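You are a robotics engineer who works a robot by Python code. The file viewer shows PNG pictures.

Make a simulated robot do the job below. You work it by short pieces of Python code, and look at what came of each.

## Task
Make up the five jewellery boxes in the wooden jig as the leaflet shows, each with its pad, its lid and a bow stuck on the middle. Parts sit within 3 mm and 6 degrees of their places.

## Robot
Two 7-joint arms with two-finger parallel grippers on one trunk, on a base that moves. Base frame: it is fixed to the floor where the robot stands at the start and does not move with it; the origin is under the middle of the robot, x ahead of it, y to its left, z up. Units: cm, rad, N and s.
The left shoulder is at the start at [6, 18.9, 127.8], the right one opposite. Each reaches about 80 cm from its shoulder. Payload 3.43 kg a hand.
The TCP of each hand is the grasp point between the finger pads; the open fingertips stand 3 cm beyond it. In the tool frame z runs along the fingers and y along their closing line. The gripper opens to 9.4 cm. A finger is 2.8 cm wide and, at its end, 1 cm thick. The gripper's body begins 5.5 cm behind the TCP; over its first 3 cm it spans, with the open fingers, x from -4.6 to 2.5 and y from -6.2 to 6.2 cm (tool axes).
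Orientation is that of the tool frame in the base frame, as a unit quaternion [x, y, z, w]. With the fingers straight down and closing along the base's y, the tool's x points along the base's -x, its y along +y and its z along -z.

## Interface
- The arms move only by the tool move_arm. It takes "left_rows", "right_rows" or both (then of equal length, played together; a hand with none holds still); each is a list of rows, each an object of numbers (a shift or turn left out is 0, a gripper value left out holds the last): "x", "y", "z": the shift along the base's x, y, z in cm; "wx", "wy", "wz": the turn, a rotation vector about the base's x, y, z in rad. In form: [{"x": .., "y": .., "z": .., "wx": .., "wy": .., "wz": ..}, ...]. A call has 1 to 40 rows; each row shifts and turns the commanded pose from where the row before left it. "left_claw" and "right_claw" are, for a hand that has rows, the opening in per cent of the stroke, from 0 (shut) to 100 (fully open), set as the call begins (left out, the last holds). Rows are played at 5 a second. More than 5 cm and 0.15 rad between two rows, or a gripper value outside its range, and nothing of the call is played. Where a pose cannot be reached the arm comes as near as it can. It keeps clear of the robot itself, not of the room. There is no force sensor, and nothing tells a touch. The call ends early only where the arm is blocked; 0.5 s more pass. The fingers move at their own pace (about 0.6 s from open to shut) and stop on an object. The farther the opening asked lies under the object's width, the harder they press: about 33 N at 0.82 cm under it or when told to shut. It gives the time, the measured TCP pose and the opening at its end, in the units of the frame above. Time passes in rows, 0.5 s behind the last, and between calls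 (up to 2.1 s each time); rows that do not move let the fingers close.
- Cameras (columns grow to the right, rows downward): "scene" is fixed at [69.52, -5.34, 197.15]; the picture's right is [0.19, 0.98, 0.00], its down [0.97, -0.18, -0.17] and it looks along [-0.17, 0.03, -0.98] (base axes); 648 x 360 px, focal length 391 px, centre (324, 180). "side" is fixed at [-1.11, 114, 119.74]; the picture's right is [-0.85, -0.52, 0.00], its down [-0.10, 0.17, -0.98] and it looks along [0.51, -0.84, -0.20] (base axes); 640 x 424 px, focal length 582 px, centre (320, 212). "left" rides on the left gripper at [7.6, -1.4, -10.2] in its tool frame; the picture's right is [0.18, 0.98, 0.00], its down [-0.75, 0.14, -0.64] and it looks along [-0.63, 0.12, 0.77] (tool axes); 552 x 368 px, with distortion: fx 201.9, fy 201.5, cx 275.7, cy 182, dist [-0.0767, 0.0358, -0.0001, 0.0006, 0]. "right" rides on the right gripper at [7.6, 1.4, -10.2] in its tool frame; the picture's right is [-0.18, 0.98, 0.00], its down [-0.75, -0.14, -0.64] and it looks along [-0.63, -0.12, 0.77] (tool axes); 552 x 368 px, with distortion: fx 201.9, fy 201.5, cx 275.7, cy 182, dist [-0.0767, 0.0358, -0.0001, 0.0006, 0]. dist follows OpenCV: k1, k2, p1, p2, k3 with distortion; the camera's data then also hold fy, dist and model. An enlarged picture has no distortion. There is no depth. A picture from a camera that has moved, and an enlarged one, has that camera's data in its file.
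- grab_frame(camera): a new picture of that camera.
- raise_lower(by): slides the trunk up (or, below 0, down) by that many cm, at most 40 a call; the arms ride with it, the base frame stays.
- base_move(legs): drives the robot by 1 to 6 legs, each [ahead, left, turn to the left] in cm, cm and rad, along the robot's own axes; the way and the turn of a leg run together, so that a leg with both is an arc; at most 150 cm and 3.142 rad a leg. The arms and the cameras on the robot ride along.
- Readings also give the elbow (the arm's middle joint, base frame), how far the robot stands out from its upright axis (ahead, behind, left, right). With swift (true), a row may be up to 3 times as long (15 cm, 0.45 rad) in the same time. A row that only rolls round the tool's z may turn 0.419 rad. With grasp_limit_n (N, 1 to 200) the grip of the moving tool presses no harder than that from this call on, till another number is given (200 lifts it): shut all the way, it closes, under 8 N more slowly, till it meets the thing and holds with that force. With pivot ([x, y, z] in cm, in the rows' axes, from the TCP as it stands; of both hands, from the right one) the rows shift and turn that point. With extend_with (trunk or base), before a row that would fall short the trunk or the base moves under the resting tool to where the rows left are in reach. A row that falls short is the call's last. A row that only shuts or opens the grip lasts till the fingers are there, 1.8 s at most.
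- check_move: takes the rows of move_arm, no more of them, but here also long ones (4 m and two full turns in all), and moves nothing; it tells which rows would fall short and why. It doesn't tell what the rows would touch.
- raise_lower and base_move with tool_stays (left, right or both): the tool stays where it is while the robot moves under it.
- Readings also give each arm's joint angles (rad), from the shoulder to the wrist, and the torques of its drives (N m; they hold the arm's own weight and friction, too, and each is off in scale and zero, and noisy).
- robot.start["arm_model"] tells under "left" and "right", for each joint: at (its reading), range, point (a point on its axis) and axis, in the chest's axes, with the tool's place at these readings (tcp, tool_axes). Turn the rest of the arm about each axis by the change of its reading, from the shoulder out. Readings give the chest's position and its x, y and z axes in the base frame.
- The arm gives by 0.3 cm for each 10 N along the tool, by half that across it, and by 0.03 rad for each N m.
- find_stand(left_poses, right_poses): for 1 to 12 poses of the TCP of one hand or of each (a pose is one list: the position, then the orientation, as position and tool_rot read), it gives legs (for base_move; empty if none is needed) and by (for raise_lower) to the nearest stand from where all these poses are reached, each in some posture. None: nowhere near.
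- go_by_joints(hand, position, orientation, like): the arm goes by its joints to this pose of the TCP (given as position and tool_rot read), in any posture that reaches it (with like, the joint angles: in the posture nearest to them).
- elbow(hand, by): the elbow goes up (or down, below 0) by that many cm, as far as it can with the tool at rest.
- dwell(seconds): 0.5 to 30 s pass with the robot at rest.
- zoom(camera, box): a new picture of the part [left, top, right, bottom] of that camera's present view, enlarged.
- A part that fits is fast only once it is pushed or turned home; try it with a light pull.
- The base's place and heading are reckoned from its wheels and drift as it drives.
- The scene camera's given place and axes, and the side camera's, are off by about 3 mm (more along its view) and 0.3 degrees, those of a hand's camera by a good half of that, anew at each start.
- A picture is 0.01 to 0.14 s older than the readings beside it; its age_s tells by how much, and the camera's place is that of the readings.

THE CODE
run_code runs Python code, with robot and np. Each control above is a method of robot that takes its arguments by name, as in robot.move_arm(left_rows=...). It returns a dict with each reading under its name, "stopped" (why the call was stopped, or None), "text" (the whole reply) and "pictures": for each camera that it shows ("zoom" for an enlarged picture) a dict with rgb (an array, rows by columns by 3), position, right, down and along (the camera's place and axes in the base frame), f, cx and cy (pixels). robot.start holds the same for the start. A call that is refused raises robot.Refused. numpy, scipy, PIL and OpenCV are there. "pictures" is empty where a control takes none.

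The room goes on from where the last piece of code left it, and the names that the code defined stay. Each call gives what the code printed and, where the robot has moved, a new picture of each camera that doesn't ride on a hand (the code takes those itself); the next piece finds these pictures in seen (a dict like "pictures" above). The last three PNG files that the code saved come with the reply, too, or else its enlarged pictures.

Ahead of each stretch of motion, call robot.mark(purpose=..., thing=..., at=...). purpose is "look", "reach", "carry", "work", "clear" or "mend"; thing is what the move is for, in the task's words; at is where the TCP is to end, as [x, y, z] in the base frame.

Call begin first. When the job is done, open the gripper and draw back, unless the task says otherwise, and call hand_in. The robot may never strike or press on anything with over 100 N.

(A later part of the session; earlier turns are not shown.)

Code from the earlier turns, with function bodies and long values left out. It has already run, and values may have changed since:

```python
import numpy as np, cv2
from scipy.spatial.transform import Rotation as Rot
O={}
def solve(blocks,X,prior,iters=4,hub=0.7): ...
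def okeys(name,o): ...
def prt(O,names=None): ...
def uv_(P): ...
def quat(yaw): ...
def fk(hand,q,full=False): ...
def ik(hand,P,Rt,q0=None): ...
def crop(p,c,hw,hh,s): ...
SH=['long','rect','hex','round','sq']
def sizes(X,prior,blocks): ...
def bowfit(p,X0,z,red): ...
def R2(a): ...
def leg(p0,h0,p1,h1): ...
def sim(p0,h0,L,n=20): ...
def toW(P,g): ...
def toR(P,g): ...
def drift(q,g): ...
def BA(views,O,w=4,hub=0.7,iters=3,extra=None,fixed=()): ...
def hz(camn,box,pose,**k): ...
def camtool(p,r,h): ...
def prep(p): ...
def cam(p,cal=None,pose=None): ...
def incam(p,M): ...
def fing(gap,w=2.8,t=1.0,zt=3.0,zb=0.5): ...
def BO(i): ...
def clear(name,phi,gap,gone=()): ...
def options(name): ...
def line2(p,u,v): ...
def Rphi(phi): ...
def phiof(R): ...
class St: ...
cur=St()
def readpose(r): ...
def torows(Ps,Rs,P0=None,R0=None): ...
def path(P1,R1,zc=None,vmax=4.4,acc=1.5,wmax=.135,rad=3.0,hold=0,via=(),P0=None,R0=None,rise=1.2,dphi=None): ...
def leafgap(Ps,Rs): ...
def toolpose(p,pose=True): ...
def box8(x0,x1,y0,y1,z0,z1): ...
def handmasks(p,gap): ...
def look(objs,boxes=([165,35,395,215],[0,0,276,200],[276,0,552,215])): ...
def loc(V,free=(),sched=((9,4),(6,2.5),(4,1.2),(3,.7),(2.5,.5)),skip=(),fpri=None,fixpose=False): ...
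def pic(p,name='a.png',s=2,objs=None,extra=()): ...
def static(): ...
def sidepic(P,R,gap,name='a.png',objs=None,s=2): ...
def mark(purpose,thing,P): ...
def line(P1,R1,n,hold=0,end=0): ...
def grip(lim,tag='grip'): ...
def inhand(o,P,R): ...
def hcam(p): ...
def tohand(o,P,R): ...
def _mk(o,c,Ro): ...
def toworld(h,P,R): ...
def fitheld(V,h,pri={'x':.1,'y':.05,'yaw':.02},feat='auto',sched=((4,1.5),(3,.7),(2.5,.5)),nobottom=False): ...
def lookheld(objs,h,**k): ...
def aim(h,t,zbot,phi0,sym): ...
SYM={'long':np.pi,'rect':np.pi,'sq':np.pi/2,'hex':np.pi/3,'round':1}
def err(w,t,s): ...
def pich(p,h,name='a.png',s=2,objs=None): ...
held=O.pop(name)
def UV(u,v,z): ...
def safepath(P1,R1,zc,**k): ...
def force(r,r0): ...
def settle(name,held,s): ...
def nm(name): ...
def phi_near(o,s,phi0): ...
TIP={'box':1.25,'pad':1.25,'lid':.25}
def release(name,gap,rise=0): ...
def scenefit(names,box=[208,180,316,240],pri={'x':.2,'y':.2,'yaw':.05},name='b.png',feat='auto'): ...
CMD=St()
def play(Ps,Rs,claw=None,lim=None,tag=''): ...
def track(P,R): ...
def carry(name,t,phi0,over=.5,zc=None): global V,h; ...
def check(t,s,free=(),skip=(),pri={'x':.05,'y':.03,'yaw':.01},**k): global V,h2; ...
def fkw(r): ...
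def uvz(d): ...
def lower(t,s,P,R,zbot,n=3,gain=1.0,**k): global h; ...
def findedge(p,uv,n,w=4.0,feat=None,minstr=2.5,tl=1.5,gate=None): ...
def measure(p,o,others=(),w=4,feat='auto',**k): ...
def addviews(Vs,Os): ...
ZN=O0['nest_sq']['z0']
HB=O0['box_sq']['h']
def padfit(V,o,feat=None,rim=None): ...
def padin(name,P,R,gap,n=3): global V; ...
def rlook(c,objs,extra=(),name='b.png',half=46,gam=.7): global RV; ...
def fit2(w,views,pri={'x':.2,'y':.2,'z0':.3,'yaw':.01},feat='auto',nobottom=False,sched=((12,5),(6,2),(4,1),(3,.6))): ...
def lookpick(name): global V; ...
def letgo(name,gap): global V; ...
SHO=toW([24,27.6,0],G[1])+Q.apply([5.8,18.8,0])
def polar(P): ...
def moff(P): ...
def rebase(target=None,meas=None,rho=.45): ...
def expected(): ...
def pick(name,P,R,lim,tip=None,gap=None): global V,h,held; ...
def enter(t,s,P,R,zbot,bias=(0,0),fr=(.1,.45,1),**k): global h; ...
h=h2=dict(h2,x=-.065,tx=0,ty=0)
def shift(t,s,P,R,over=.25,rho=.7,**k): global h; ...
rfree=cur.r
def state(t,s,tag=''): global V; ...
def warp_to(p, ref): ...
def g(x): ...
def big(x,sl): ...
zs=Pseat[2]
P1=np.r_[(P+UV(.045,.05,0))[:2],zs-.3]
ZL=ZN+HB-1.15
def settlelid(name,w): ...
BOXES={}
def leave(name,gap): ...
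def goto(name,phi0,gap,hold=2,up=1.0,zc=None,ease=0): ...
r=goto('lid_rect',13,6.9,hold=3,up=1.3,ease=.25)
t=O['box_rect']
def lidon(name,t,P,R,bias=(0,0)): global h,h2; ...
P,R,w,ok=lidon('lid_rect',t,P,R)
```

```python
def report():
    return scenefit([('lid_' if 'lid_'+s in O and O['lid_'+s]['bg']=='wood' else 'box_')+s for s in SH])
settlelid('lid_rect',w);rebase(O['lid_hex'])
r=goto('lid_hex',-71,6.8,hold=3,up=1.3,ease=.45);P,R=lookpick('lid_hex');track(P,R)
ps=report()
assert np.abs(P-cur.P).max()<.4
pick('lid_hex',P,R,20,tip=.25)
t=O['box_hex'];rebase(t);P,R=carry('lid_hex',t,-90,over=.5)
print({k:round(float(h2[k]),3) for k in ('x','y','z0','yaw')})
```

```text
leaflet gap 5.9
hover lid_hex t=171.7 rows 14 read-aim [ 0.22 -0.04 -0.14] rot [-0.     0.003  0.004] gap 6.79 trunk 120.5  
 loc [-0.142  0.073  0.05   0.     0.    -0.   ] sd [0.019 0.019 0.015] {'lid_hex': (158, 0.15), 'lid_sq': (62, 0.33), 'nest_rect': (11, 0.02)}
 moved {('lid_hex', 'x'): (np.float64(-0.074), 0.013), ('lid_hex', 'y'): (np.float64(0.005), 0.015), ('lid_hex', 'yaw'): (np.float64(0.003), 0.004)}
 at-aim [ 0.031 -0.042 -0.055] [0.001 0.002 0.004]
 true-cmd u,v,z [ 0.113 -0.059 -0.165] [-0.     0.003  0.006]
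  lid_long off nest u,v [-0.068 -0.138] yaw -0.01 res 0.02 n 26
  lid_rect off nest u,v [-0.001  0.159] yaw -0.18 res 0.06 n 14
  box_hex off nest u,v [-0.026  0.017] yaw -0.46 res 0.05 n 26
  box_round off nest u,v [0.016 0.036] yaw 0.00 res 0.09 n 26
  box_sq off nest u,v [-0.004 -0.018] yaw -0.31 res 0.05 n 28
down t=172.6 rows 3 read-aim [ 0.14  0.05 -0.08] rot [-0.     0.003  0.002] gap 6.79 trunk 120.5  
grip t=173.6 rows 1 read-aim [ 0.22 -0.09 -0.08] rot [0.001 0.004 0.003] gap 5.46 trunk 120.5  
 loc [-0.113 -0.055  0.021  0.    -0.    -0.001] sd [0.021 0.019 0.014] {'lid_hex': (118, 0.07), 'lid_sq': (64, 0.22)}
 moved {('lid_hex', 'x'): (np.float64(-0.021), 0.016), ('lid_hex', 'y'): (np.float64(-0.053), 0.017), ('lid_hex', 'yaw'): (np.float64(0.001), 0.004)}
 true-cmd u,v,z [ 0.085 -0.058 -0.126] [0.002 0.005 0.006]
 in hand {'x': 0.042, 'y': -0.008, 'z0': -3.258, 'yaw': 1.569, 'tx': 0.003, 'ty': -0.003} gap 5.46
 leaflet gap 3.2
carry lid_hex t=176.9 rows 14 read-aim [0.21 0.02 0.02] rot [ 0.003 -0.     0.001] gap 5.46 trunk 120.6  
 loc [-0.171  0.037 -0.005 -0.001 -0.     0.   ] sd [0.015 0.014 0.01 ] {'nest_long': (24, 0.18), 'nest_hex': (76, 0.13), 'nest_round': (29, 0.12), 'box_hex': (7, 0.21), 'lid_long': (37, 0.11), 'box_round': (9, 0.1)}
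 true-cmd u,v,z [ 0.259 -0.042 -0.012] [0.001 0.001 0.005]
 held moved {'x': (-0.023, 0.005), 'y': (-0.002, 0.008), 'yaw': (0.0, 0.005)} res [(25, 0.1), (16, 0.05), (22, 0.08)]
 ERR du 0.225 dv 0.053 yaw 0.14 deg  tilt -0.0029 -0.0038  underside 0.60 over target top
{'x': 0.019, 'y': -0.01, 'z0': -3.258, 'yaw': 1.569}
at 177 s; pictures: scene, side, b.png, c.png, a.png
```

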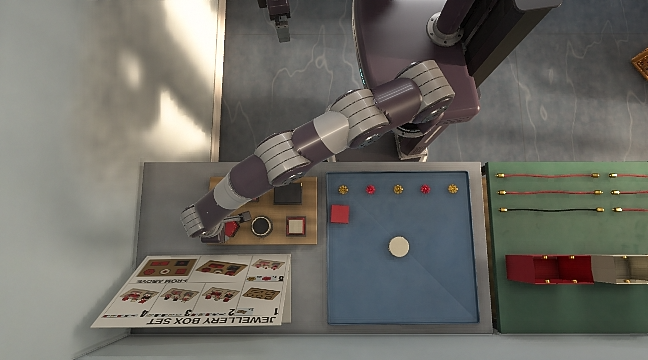

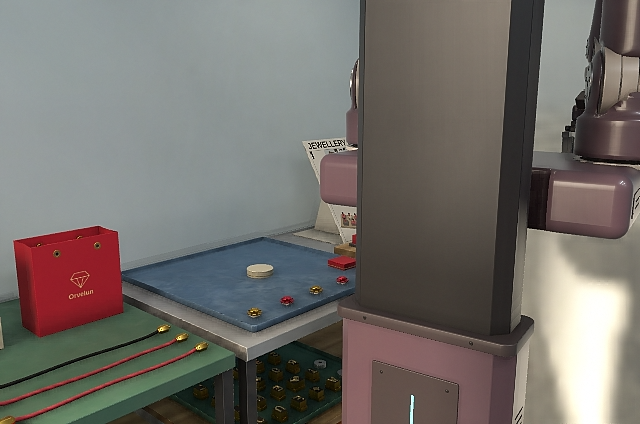

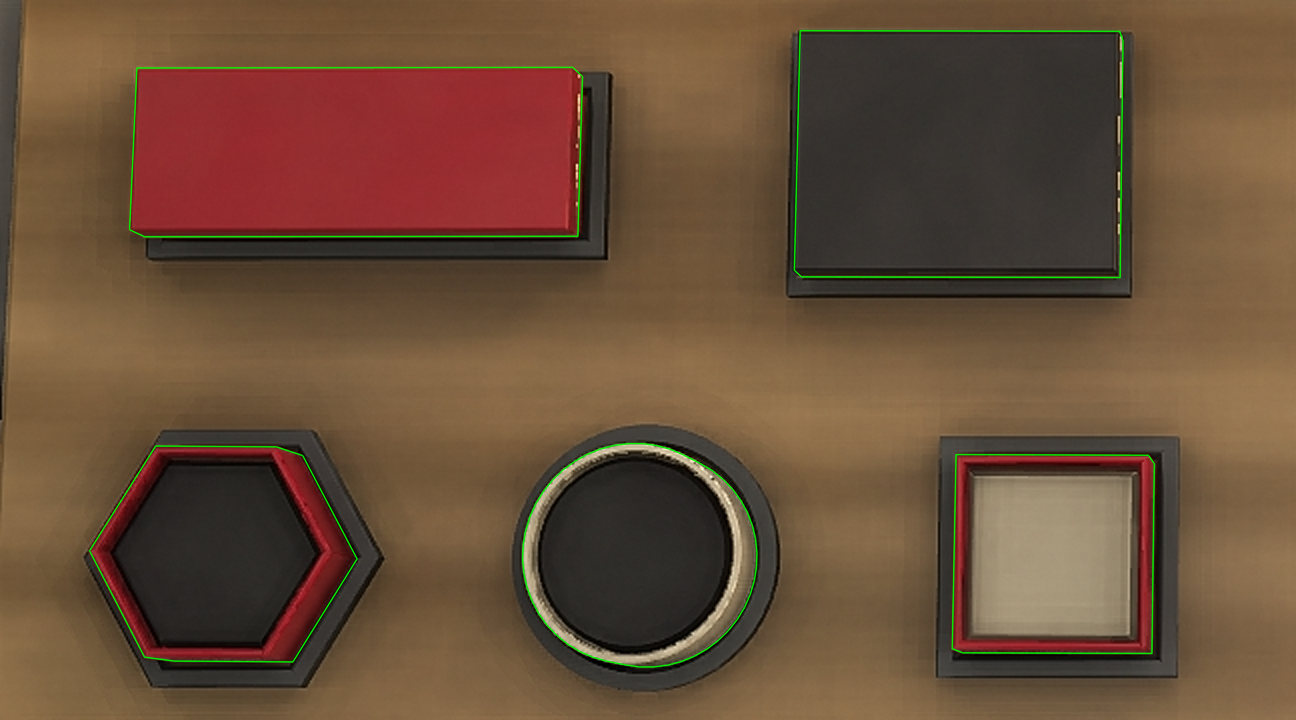

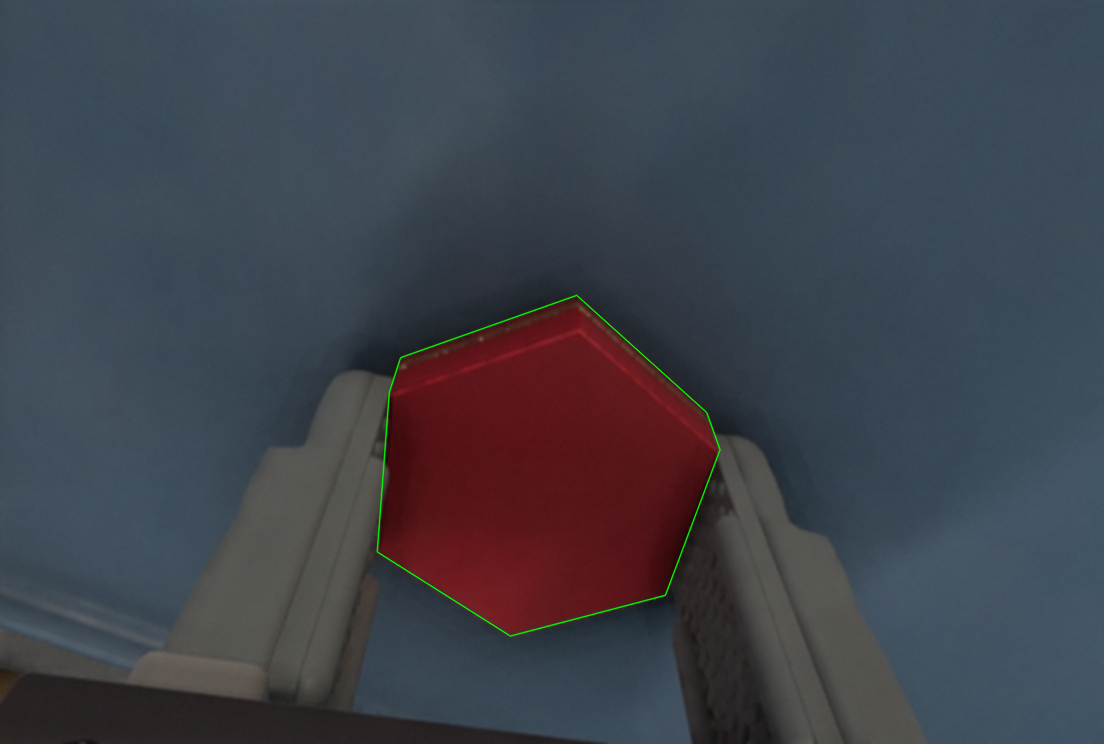

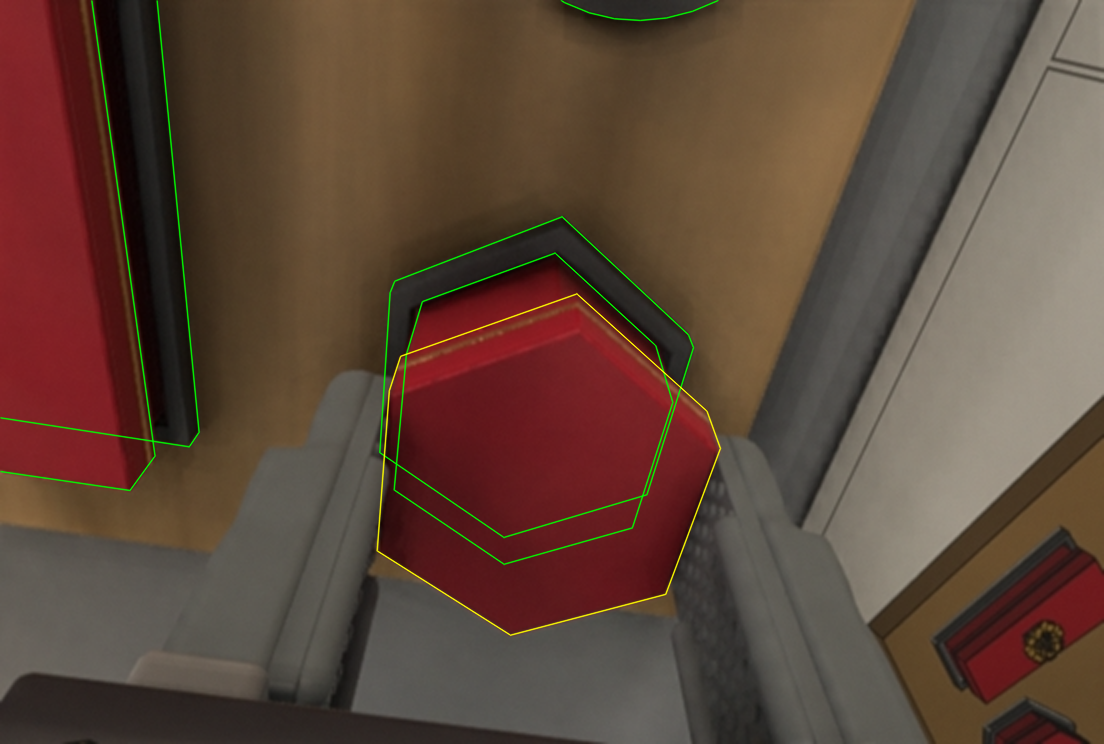

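```python
def moff(P):
    d=np.array(P)-SHO;d[2]=0;return .078*d/np.linalg.norm(d)+[0,0,-.11]+UV(.07,.05,0)
P,R=shift(t,'hex',P,R,over=.25,rho=.6,pri={'x':.01,'y':.01,'yaw':.003})
w=toworld(h2,P,R)
if np.hypot(w['x']-t['x'],w['y']-t['y'])<.13:
    P,R,w,ok=lidon('lid_hex',t,P,R);print(ok)
    pr=rlook([t['x'],t['y'],ZN+2.3],['box_hex'],[w],half=56)
```

```text
shift t=177.5 rows 2 read-aim [ 0.14 -0.02 -0.12] rot [ 0.003 -0.    -0.   ] gap 5.46 trunk 120.6  
 loc [ 0.009 -0.065 -0.021  0.     0.001 -0.   ] sd [0.015 0.013 0.009] {'nest_long': (24, 0.13), 'nest_hex': (72, 0.13), 'nest_round': (30, 0.14), 'box_hex': (3, 0.51), 'lid_long': (37, 0.08), 'box_round': (10, 0.09)}
 true-cmd u,v,z [ 0.261  0.059 -0.066] [-0.     0.003  0.006]
 held moved {'x': (-0.002, 0.004), 'y': (0.001, 0.006), 'yaw': (-0.001, 0.003)} res [(26, 0.12), (17, 0.07), (22, 0.09)]
 ERR du 0.060 dv 0.090 yaw 0.08 deg  tilt -0.0041 -0.0019  underside 0.20 over target top
enter t=178.7 rows 3 read-aim [ 0.1 -0.1 -0.2] rot [ 0.003 -0.001 -0.   ] gap 5.46 trunk 120.6  
 dtau [ 0.03 -0.03  0.09  0.15 -0.01 -0.13  0.01] push u,v,z [ 0.   0.1 -0. ]
 loc [-0.017  0.063  0.032 -0.     0.     0.   ] sd [0.015 0.013 0.009] {'nest_long': (24, 0.14), 'nest_hex': (74, 0.15), 'nest_round': (26, 0.16), 'lid_long': (36, 0.1), 'box_round': (9, 0.14)}
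 true-cmd u,v,z [ 0.228 -0.031 -0.131] [-0.     0.003  0.007]
 ERR du 0.038 dv -0.054 yaw 0.11 deg  tilt -0.0038 -0.0024  underside -0.45 over target top
press t=179.7 rows 4 read-aim [-0.04 -0.11  0.43] rot [ 0.004 -0.002 -0.002] gap 5.46 trunk 120.9  
 dtau [-1.01  5.25  3.12  1.58  0.22 -0.57 -0.06] push u,v,z [ -0.1  -3.5 -11.3]
 loc [ 0.018  0.098 -0.1   -0.001  0.001 -0.   ] sd [0.014 0.012 0.009] {'nest_long': (26, 0.09), 'nest_hex': (72, 0.15), 'nest_round': (28, 0.14), 'lid_long': (35, 0.11), 'box_round': (9, 0.18)}
 true-cmd u,v,z [ 0.202 -0.003  0.394] [0.002 0.001 0.008]
 ERR du -0.000 dv 0.001 yaw 0.16 deg  tilt -0.0021 -0.0039  underside -1.13 over target top
True
 loc [-0.088  0.009 -0.106 -0.    -0.     0.002] sd [0.044 0.051 0.053] {'nest_long': (26, 0.06), 'nest_rect': (18, 0.07), 'nest_hex': (21, 0.25), 'nest_round': (19, 0.2), 'box_round': (3, 0.25), 'lid_long': (15, 0.88), 'lid_rect': (13, 0.33)}
at 180 s; pictures: scene, side, a.png, b.png
```

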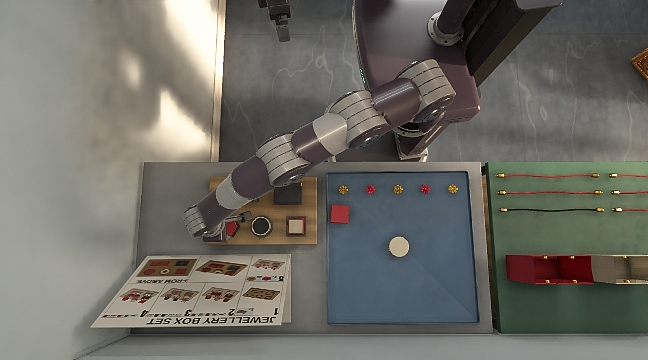

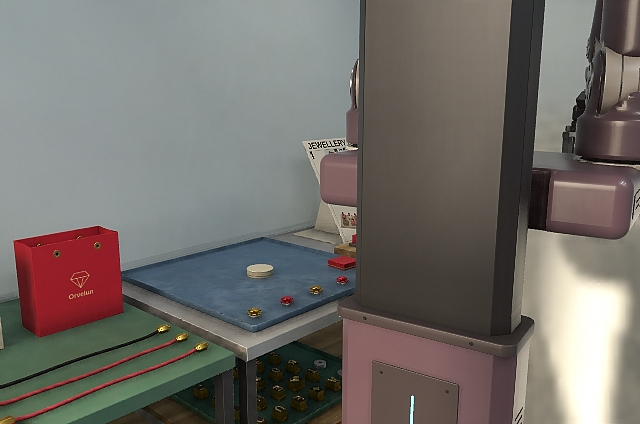

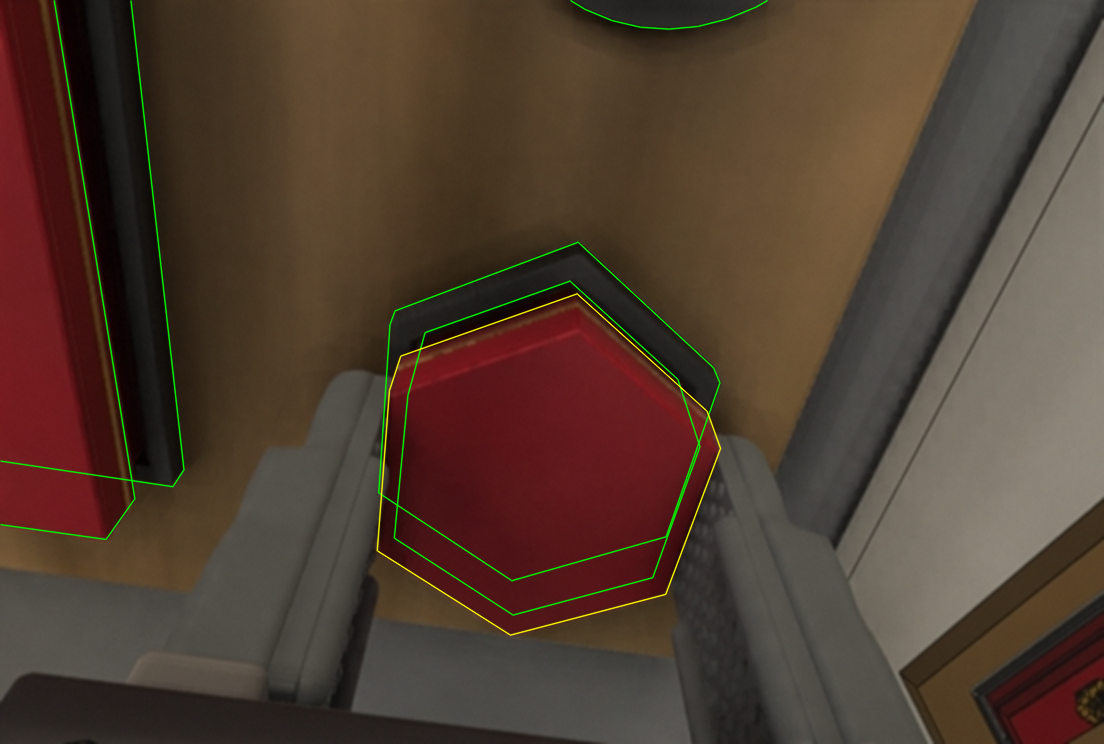

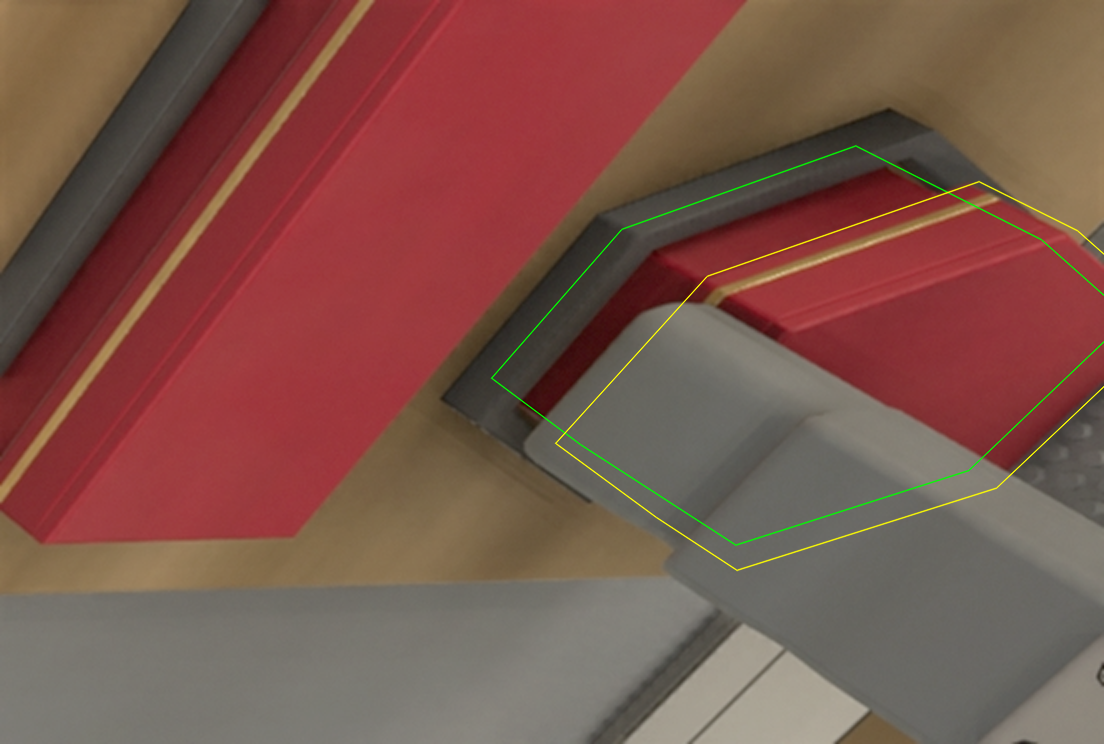

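```python
import inspect
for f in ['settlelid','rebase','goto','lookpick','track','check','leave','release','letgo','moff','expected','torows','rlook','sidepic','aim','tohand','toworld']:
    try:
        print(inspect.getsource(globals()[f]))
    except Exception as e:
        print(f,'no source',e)
print(list(O),w,cur.P,phiof(cur.R),CMD.P)
```

```text
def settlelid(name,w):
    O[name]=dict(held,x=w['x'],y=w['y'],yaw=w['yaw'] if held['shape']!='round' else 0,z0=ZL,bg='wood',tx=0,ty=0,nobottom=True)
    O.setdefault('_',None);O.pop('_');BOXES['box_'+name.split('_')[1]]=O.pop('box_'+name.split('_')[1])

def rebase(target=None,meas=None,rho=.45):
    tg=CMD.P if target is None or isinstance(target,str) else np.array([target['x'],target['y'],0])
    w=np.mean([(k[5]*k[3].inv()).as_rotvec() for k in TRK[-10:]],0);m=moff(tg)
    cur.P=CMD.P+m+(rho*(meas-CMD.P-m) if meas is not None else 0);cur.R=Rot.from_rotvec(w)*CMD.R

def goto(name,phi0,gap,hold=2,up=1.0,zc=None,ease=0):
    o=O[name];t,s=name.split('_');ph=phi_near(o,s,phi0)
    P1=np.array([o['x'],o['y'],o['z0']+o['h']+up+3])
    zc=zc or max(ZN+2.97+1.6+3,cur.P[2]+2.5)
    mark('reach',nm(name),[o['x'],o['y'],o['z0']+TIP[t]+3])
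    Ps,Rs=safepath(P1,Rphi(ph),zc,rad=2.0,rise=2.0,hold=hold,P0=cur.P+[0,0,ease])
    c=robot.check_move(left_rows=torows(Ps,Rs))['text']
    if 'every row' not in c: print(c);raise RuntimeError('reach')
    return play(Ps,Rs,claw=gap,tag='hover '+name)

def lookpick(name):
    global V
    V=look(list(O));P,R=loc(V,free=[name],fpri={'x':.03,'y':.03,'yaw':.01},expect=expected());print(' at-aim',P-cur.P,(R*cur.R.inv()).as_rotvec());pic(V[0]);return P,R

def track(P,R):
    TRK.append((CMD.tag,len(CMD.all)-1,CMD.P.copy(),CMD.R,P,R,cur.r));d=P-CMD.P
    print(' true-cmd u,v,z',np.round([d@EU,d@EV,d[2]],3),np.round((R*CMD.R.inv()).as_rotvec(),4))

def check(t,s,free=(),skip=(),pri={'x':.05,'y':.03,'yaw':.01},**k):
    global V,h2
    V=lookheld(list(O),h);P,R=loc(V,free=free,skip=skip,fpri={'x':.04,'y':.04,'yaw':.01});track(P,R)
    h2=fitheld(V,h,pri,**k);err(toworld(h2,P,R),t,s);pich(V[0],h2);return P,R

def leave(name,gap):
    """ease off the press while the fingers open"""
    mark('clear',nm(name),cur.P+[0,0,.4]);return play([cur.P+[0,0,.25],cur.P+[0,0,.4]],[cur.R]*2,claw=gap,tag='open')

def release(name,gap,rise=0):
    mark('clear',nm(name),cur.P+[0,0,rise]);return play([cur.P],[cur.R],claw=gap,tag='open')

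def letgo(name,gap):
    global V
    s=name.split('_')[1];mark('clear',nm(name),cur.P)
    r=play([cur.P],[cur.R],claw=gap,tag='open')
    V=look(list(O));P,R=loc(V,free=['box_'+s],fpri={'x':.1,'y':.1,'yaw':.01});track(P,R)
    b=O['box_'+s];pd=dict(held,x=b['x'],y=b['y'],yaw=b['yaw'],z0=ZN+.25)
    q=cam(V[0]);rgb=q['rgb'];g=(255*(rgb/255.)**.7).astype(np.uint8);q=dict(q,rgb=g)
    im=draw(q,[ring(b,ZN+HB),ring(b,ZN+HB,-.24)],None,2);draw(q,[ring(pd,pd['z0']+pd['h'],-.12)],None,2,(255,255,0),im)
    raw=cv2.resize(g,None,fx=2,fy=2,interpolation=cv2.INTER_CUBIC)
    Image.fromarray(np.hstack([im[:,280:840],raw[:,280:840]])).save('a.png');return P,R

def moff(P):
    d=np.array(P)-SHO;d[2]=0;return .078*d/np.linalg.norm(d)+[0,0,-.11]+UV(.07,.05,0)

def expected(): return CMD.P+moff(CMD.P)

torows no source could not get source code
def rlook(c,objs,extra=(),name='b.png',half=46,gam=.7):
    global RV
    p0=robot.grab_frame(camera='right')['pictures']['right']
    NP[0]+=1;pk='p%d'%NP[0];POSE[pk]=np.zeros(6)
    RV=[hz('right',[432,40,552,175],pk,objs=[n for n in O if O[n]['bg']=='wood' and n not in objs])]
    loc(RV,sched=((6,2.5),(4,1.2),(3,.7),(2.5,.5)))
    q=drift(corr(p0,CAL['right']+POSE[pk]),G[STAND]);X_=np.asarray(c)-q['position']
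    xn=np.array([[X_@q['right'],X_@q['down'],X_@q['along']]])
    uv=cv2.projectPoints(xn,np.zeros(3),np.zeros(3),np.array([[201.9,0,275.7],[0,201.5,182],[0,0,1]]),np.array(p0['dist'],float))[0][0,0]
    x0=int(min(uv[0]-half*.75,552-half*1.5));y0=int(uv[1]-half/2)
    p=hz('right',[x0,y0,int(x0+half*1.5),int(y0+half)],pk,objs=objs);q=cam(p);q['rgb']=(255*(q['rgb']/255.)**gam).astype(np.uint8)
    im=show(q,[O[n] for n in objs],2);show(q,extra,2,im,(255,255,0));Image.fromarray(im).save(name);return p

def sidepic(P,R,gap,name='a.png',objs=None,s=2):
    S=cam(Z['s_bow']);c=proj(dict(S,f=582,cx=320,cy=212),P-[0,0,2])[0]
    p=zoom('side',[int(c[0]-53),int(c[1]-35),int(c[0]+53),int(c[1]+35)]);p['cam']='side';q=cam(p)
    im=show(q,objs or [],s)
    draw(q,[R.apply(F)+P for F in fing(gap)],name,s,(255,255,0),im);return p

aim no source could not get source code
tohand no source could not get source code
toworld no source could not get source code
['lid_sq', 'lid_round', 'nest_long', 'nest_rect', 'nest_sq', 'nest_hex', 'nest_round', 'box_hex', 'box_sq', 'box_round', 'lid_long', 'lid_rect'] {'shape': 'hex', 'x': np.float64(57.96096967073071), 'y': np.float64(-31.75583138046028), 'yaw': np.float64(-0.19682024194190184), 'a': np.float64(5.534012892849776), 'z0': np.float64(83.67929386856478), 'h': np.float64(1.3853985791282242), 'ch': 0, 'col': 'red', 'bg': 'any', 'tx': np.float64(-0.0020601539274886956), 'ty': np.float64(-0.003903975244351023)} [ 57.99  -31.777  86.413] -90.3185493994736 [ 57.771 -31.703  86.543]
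at 180 s; pictures: none, as the robot has not moved
```

```python
settlelid('lid_hex',w);name='lid_round';rebase(O[name]);r=goto(name,-90,7.0,hold=3,up=1.3,ease=.45);P,R=lookpick(name);track(P,R);ps=report()
```

```text
leaflet gap 3.1
hover lid_round t=184.1 rows 19 read-aim [-0.14 -0.07 -0.3 ] rot [ 0.     0.003 -0.003] gap 7.02 trunk 120.8  
 loc [ 0.123 -0.041  0.051  0.    -0.    -0.   ] sd [0.029 0.025 0.024] {'lid_round': (131, 0.19)}
 moved {('lid_round', 'x'): (np.float64(0.014), 0.027), ('lid_round', 'y'): (np.float64(0.024), 0.027)}
 at-aim [-0.143 -0.12  -0.14 ] [-0.003  0.005 -0.001]
 true-cmd u,v,z [ 0.03  -0.092 -0.25 ] [-0.003  0.008  0.003]
  lid_long off nest u,v [-0.067 -0.138] yaw -0.02 res 0.03 n 26
  lid_rect off nest u,v [0.001 0.159] yaw -0.18 res 0.02 n 14
  lid_hex off nest u,v [-0.027 -0.065] yaw -0.24 res 0.07 n 28
  box_round off nest u,v [0.016 0.036] yaw 0.00 res 0.09 n 26
  box_sq off nest u,v [-0.004 -0.018] yaw -0.31 res 0.05 n 28
at 184 s; pictures: scene, side, a.png, b.png
```

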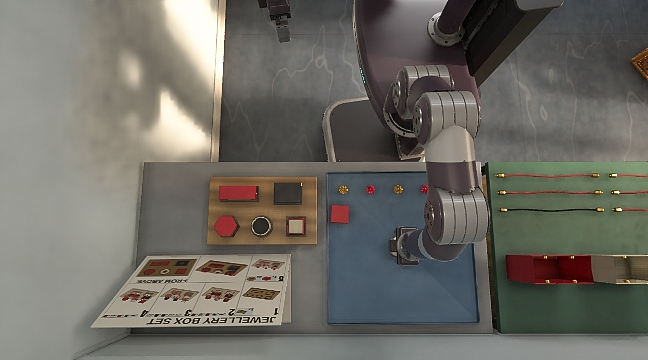

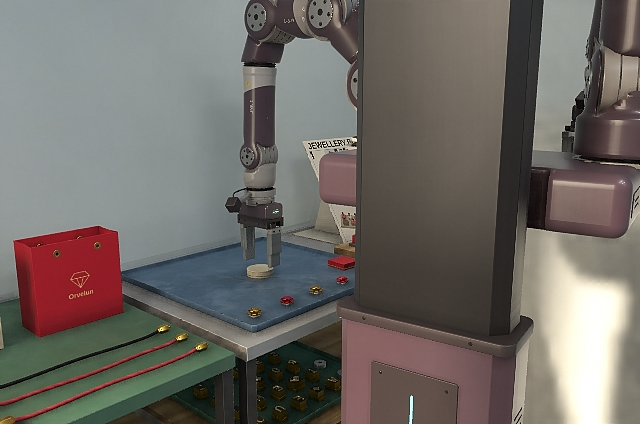

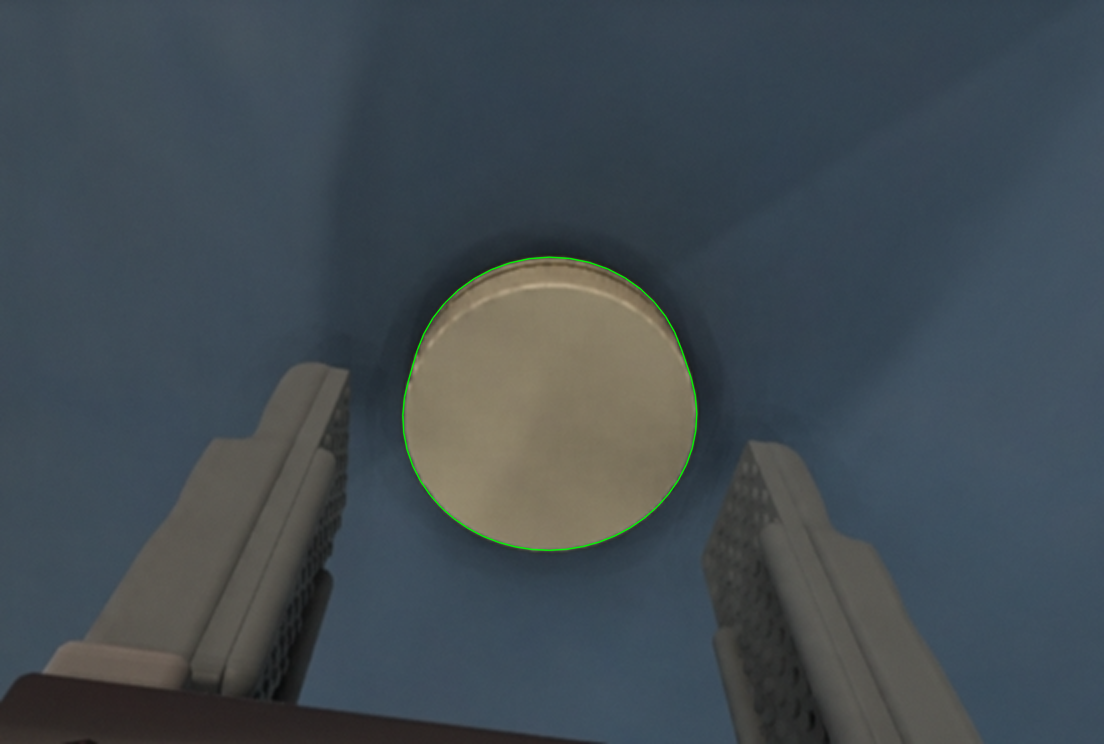

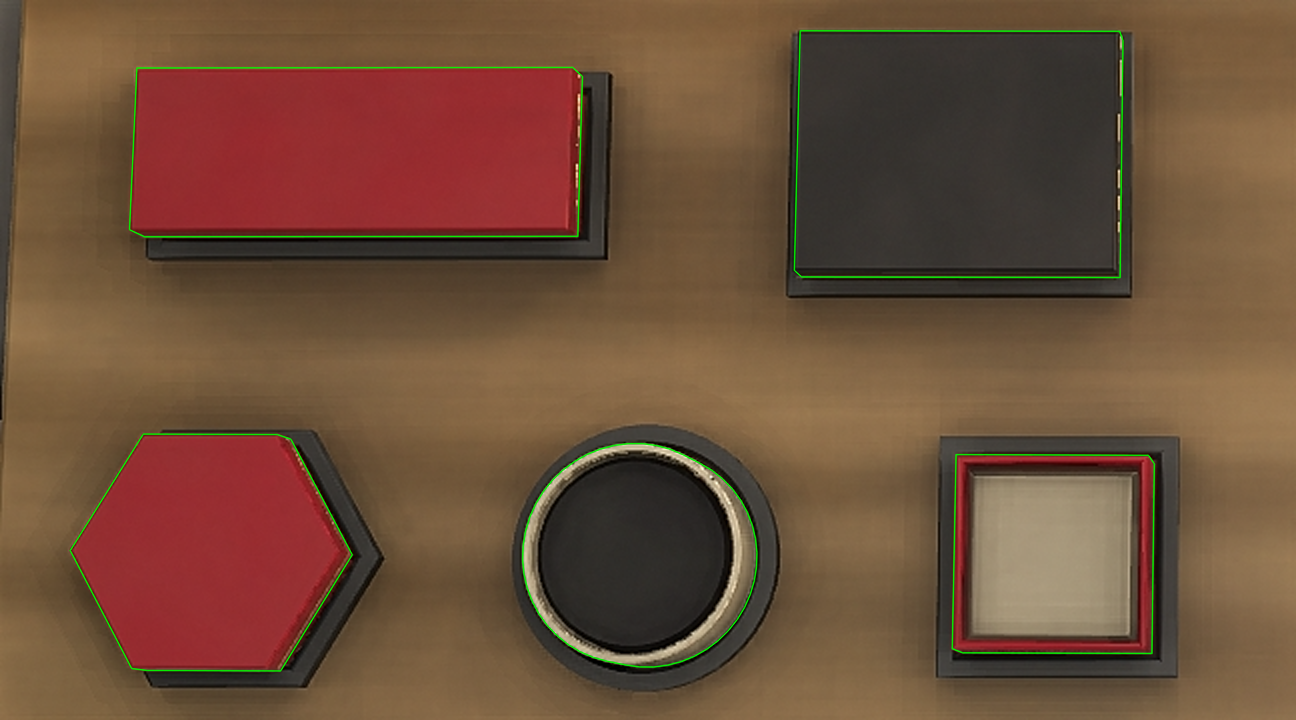

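```python
assert np.abs(P-cur.P).max()<.4; pick(name,P,R,20,tip=.25)
s='round';t=O['box_'+s]; rebase(t); P,R=carry(name,t,-90,over=.5)
```

```text
down t=185.2 rows 3 read-aim [ 0.09 -0.18 -0.07] rot [ 0.     0.003 -0.003] gap 7.02 trunk 120.8  
grip t=186.3 rows 1 read-aim [ 0.1  -0.15 -0.04] rot [ 0.002  0.001 -0.003] gap 5.77 trunk 120.8  
 loc [ 0.138 -0.087  0.041  0.    -0.    -0.   ] sd [0.054 0.043 0.037] {'lid_round': (95, 0.12)}
 moved {('lid_round', 'x'): (np.float64(-0.023), 0.056), ('lid_round', 'y'): (np.float64(0.038), 0.056)}
 true-cmd u,v,z [ 0.079  0.021 -0.186] [-0.001  0.006  0.001]
 in hand {'x': -0.003, 'y': -0.011, 'z0': -3.237, 'yaw': 1.763, 'tx': 0.001, 'ty': 0.001} gap 5.77
 leaflet gap 4.0
carry lid_round t=189.5 rows 14 read-aim [ 0.27  0.09 -0.16] rot [ 0.     0.    -0.002] gap 5.77 trunk 120.8  
 loc [-0.037  0.027  0.02  -0.001  0.    -0.   ] sd [0.014 0.013 0.006] {'nest_long': (34, 0.14), 'nest_rect': (13, 0.19), 'nest_sq': (32, 0.1), 'nest_hex': (37, 0.11), 'nest_round': (51, 0.2), 'lid_rect': (24, 0.7), 'lid_long': (8, 0.14), 'box_sq': (6, 0.66)}
 true-cmd u,v,z [ 0.314  0.116 -0.218] [-0.003  0.005  0.002]
 held moved {'x': (-0.0, 0.004), 'y': (-0.006, 0.007)} res [(33, 0.17), (23, 0.18), (34, 0.15)]
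 ERR du 0.194 dv 0.125 yaw 0.00 deg  tilt -0.0017 -0.0004  underside 0.39 over target top
at 189 s; pictures: scene, side, c.png, a.png
```

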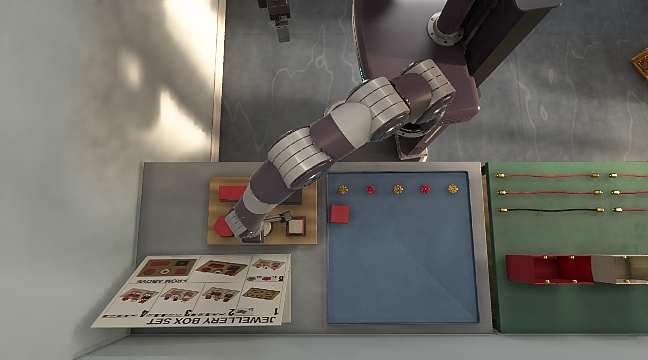

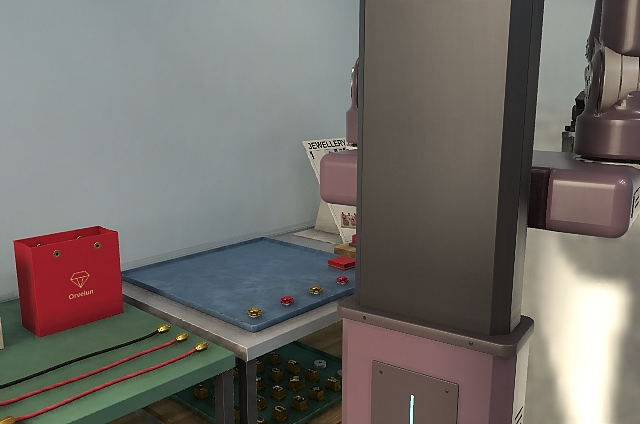

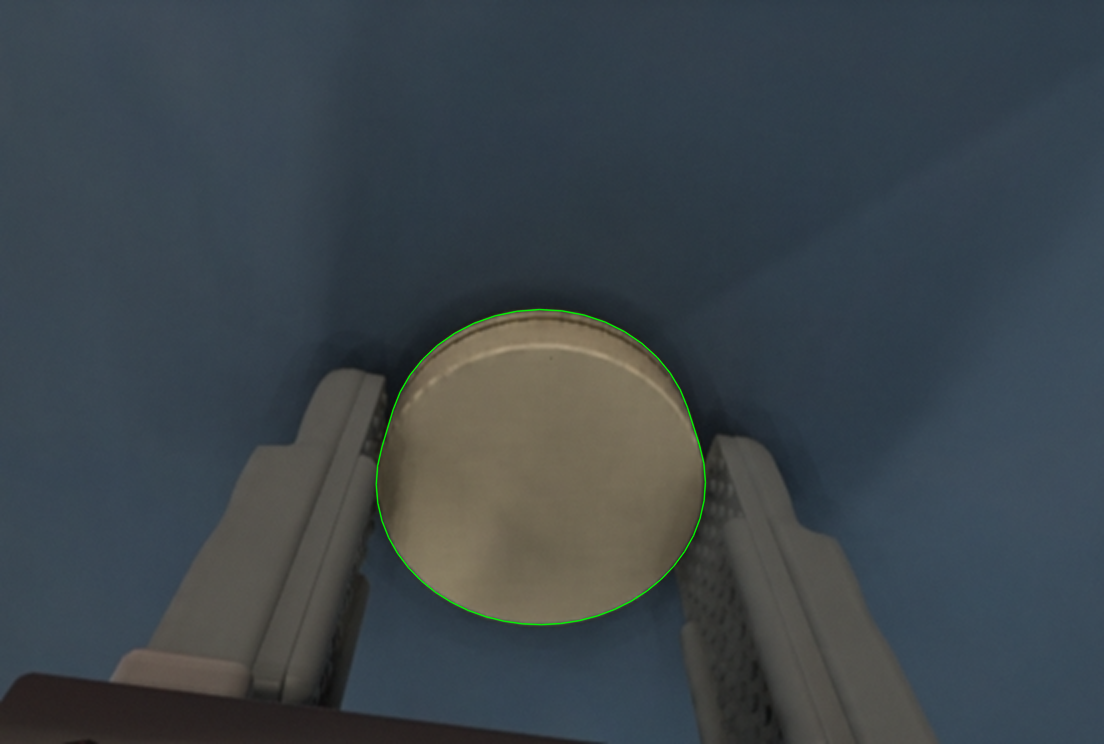

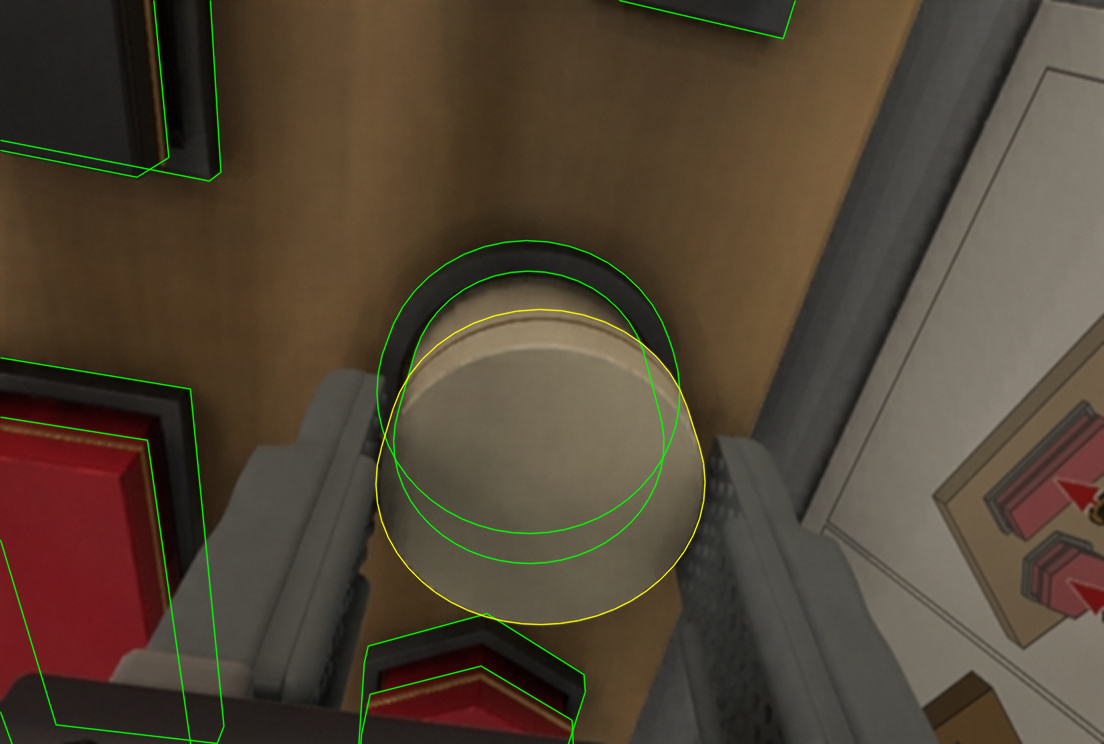

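```python
P,R=shift(t,s,P,R,over=.2,rho=.6,pri={'x':.01,'y':.01,'yaw':.003})
w=toworld(h2,P,R);e=np.hypot(w['x']-t['x'],w['y']-t['y']);print(e)
if e<.15:
    P,R,w,ok=lidon(name,t,P,R);print(ok)
```

```text
shift t=190.1 rows 2 read-aim [ 0.08 -0.1  -0.2 ] rot [ 0.003 -0.001  0.001] gap 5.77 trunk 120.8  
 loc [-0.061 -0.016  0.031 -0.001  0.    -0.001] sd [0.014 0.012 0.006] {'nest_long': (34, 0.17), 'nest_rect': (14, 0.23), 'nest_sq': (30, 0.11), 'nest_hex': (39, 0.08), 'nest_round': (52, 0.21), 'lid_rect': (24, 0.68), 'lid_long': (8, 0.15), 'box_sq': (6, 0.7)}
 true-cmd u,v,z [ 0.325  0.082 -0.205] [-0.001  0.005  0.002]
 held moved {'x': (-0.002, 0.004), 'y': (-0.001, 0.006)} res [(35, 0.26), (24, 0.23), (34, 0.2)]
 ERR du 0.090 dv 0.024 yaw 0.00 deg  tilt -0.0001 -0.0007  underside 0.21 over target top
0.09342279813384802
enter t=191.1 rows 3 read-aim [ 0.02 -0.09 -0.01] rot [0.003 0.001 0.001] gap 5.77 trunk 120.8  
 dtau [ 0.06 -0.48  0.06  0.53  0.04 -0.08  0.01] push u,v,z [-0.7  1.3  1.8]
 loc [ 0.026  0.013  0.028 -0.    -0.001 -0.   ] sd [0.013 0.012 0.006] {'nest_long': (32, 0.17), 'nest_rect': (13, 0.13), 'nest_sq': (30, 0.14), 'nest_hex': (43, 0.11), 'nest_round': (52, 0.22), 'lid_rect': (24, 0.71), 'lid_long': (8, 0.08), 'box_sq': (6, 0.51)}
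 true-cmd u,v,z [ 0.255  0.022 -0.172] [-0.001  0.005  0.002]
 ERR du 0.025 dv -0.016 yaw 0.00 deg  tilt -0.0000 -0.0008  underside -0.35 over target top
press t=191.9 rows 4 read-aim [ 0.04 -0.05  0.53] rot [-0.002 -0.003  0.001] gap 5.77 trunk 120.9  
 dtau [-0.67  5.58  3.36  2.04  0.04 -0.22  0.05] push u,v,z [ -0.8  -1.3 -12.2]
 loc [-0.013 -0.07  -0.002 -0.001 -0.    -0.   ] sd [0.012 0.011 0.006] {'nest_long': (30, 0.17), 'nest_rect': (13, 0.24), 'nest_sq': (30, 0.13), 'nest_hex': (39, 0.11), 'nest_round': (52, 0.21), 'lid_rect': (24, 0.82), 'lid_long': (7, 0.1), 'box_sq': (6, 0.59)}
 true-cmd u,v,z [0.224 0.029 0.385] [-0.004  0.003  0.002]
 ERR du -0.009 dv -0.010 yaw 0.00 deg  tilt -0.0032 -0.0026  underside -1.09 over target top
True
at 192 s; pictures: scene, side, a.png
```

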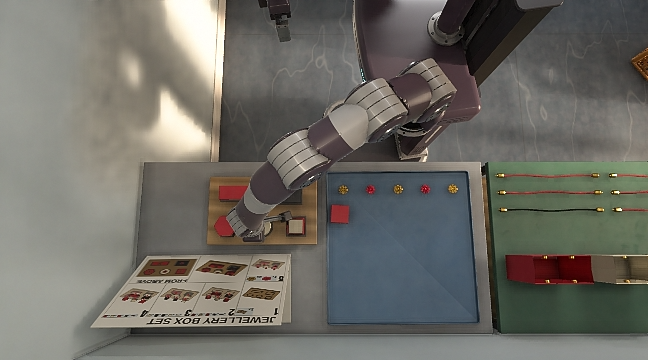

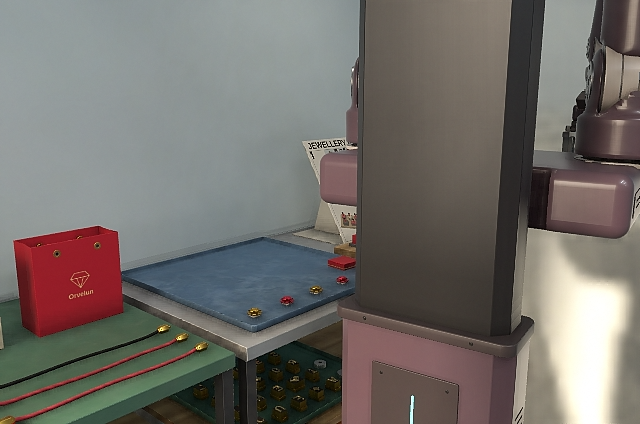

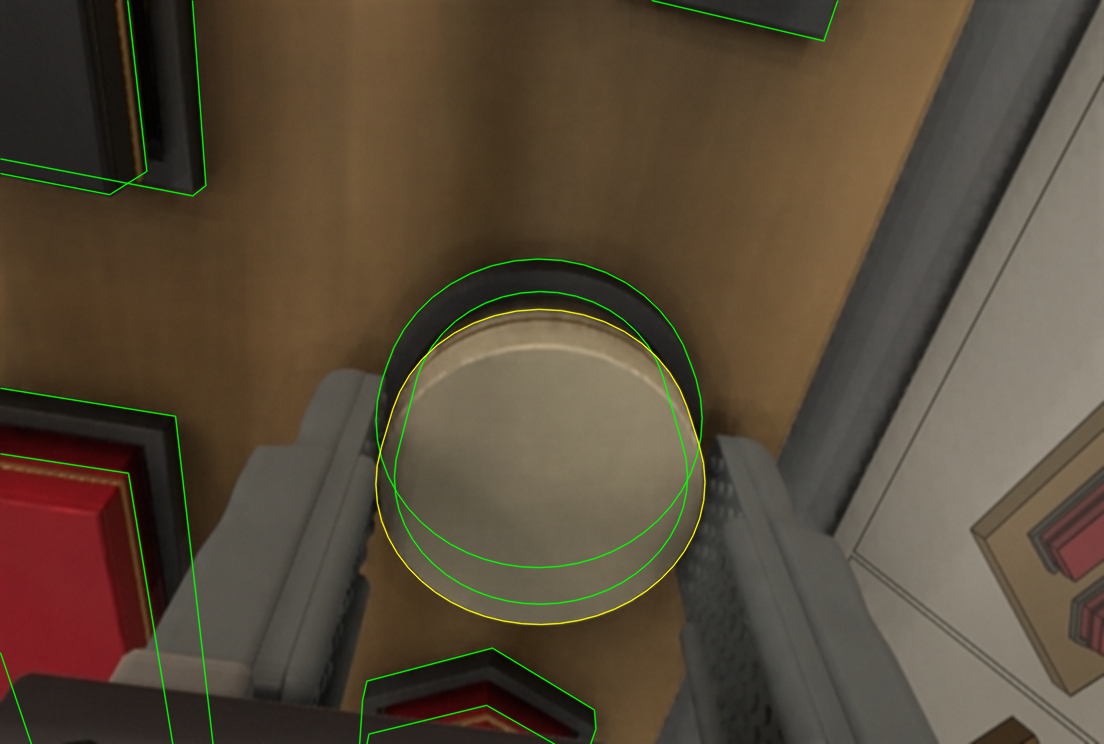

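```python
settlelid('lid_round',w);name='lid_sq';rebase(O[name]);r=goto(name,-93,6.8,hold=3,up=1.3,ease=.45); P,R=lookpick(name);track(P,R);ps=report()
```

```text
leaflet gap 4.4
hover lid_sq t=195.0 rows 13 read-aim [ 0.07 -0.    0.04] rot [ 0.002  0.004 -0.003] gap 6.76 trunk 120.9  
 loc [-0.007  0.016  0.119 -0.     0.     0.   ] sd [0.029 0.026 0.025] {'lid_sq': (152, 0.16)}
 moved {('lid_sq', 'x'): (np.float64(-0.002), 0.027), ('lid_sq', 'y'): (np.float64(0.01), 0.027), ('lid_sq', 'yaw'): (np.float64(-0.003), 0.003)}
 at-aim [ 0.016 -0.003  0.04 ] [ 0.002  0.002 -0.001]
 true-cmd u,v,z [ 0.149  0.004 -0.07 ] [0.001 0.006 0.003]
  lid_long off nest u,v [-0.068 -0.138] yaw -0.01 res 0.03 n 26
  lid_rect off nest u,v [0.001 0.159] yaw -0.18 res 0.03 n 14
  lid_hex off nest u,v [-0.028 -0.066] yaw -0.24 res 0.07 n 28
  lid_round off nest u,v [ 0.022 -0.045] yaw 0.00 res 0.08 n 26
  box_sq off nest u,v [-0.004 -0.02 ] yaw -0.31 res 0.04 n 28
at 195 s; pictures: scene, side, a.png, b.png
```

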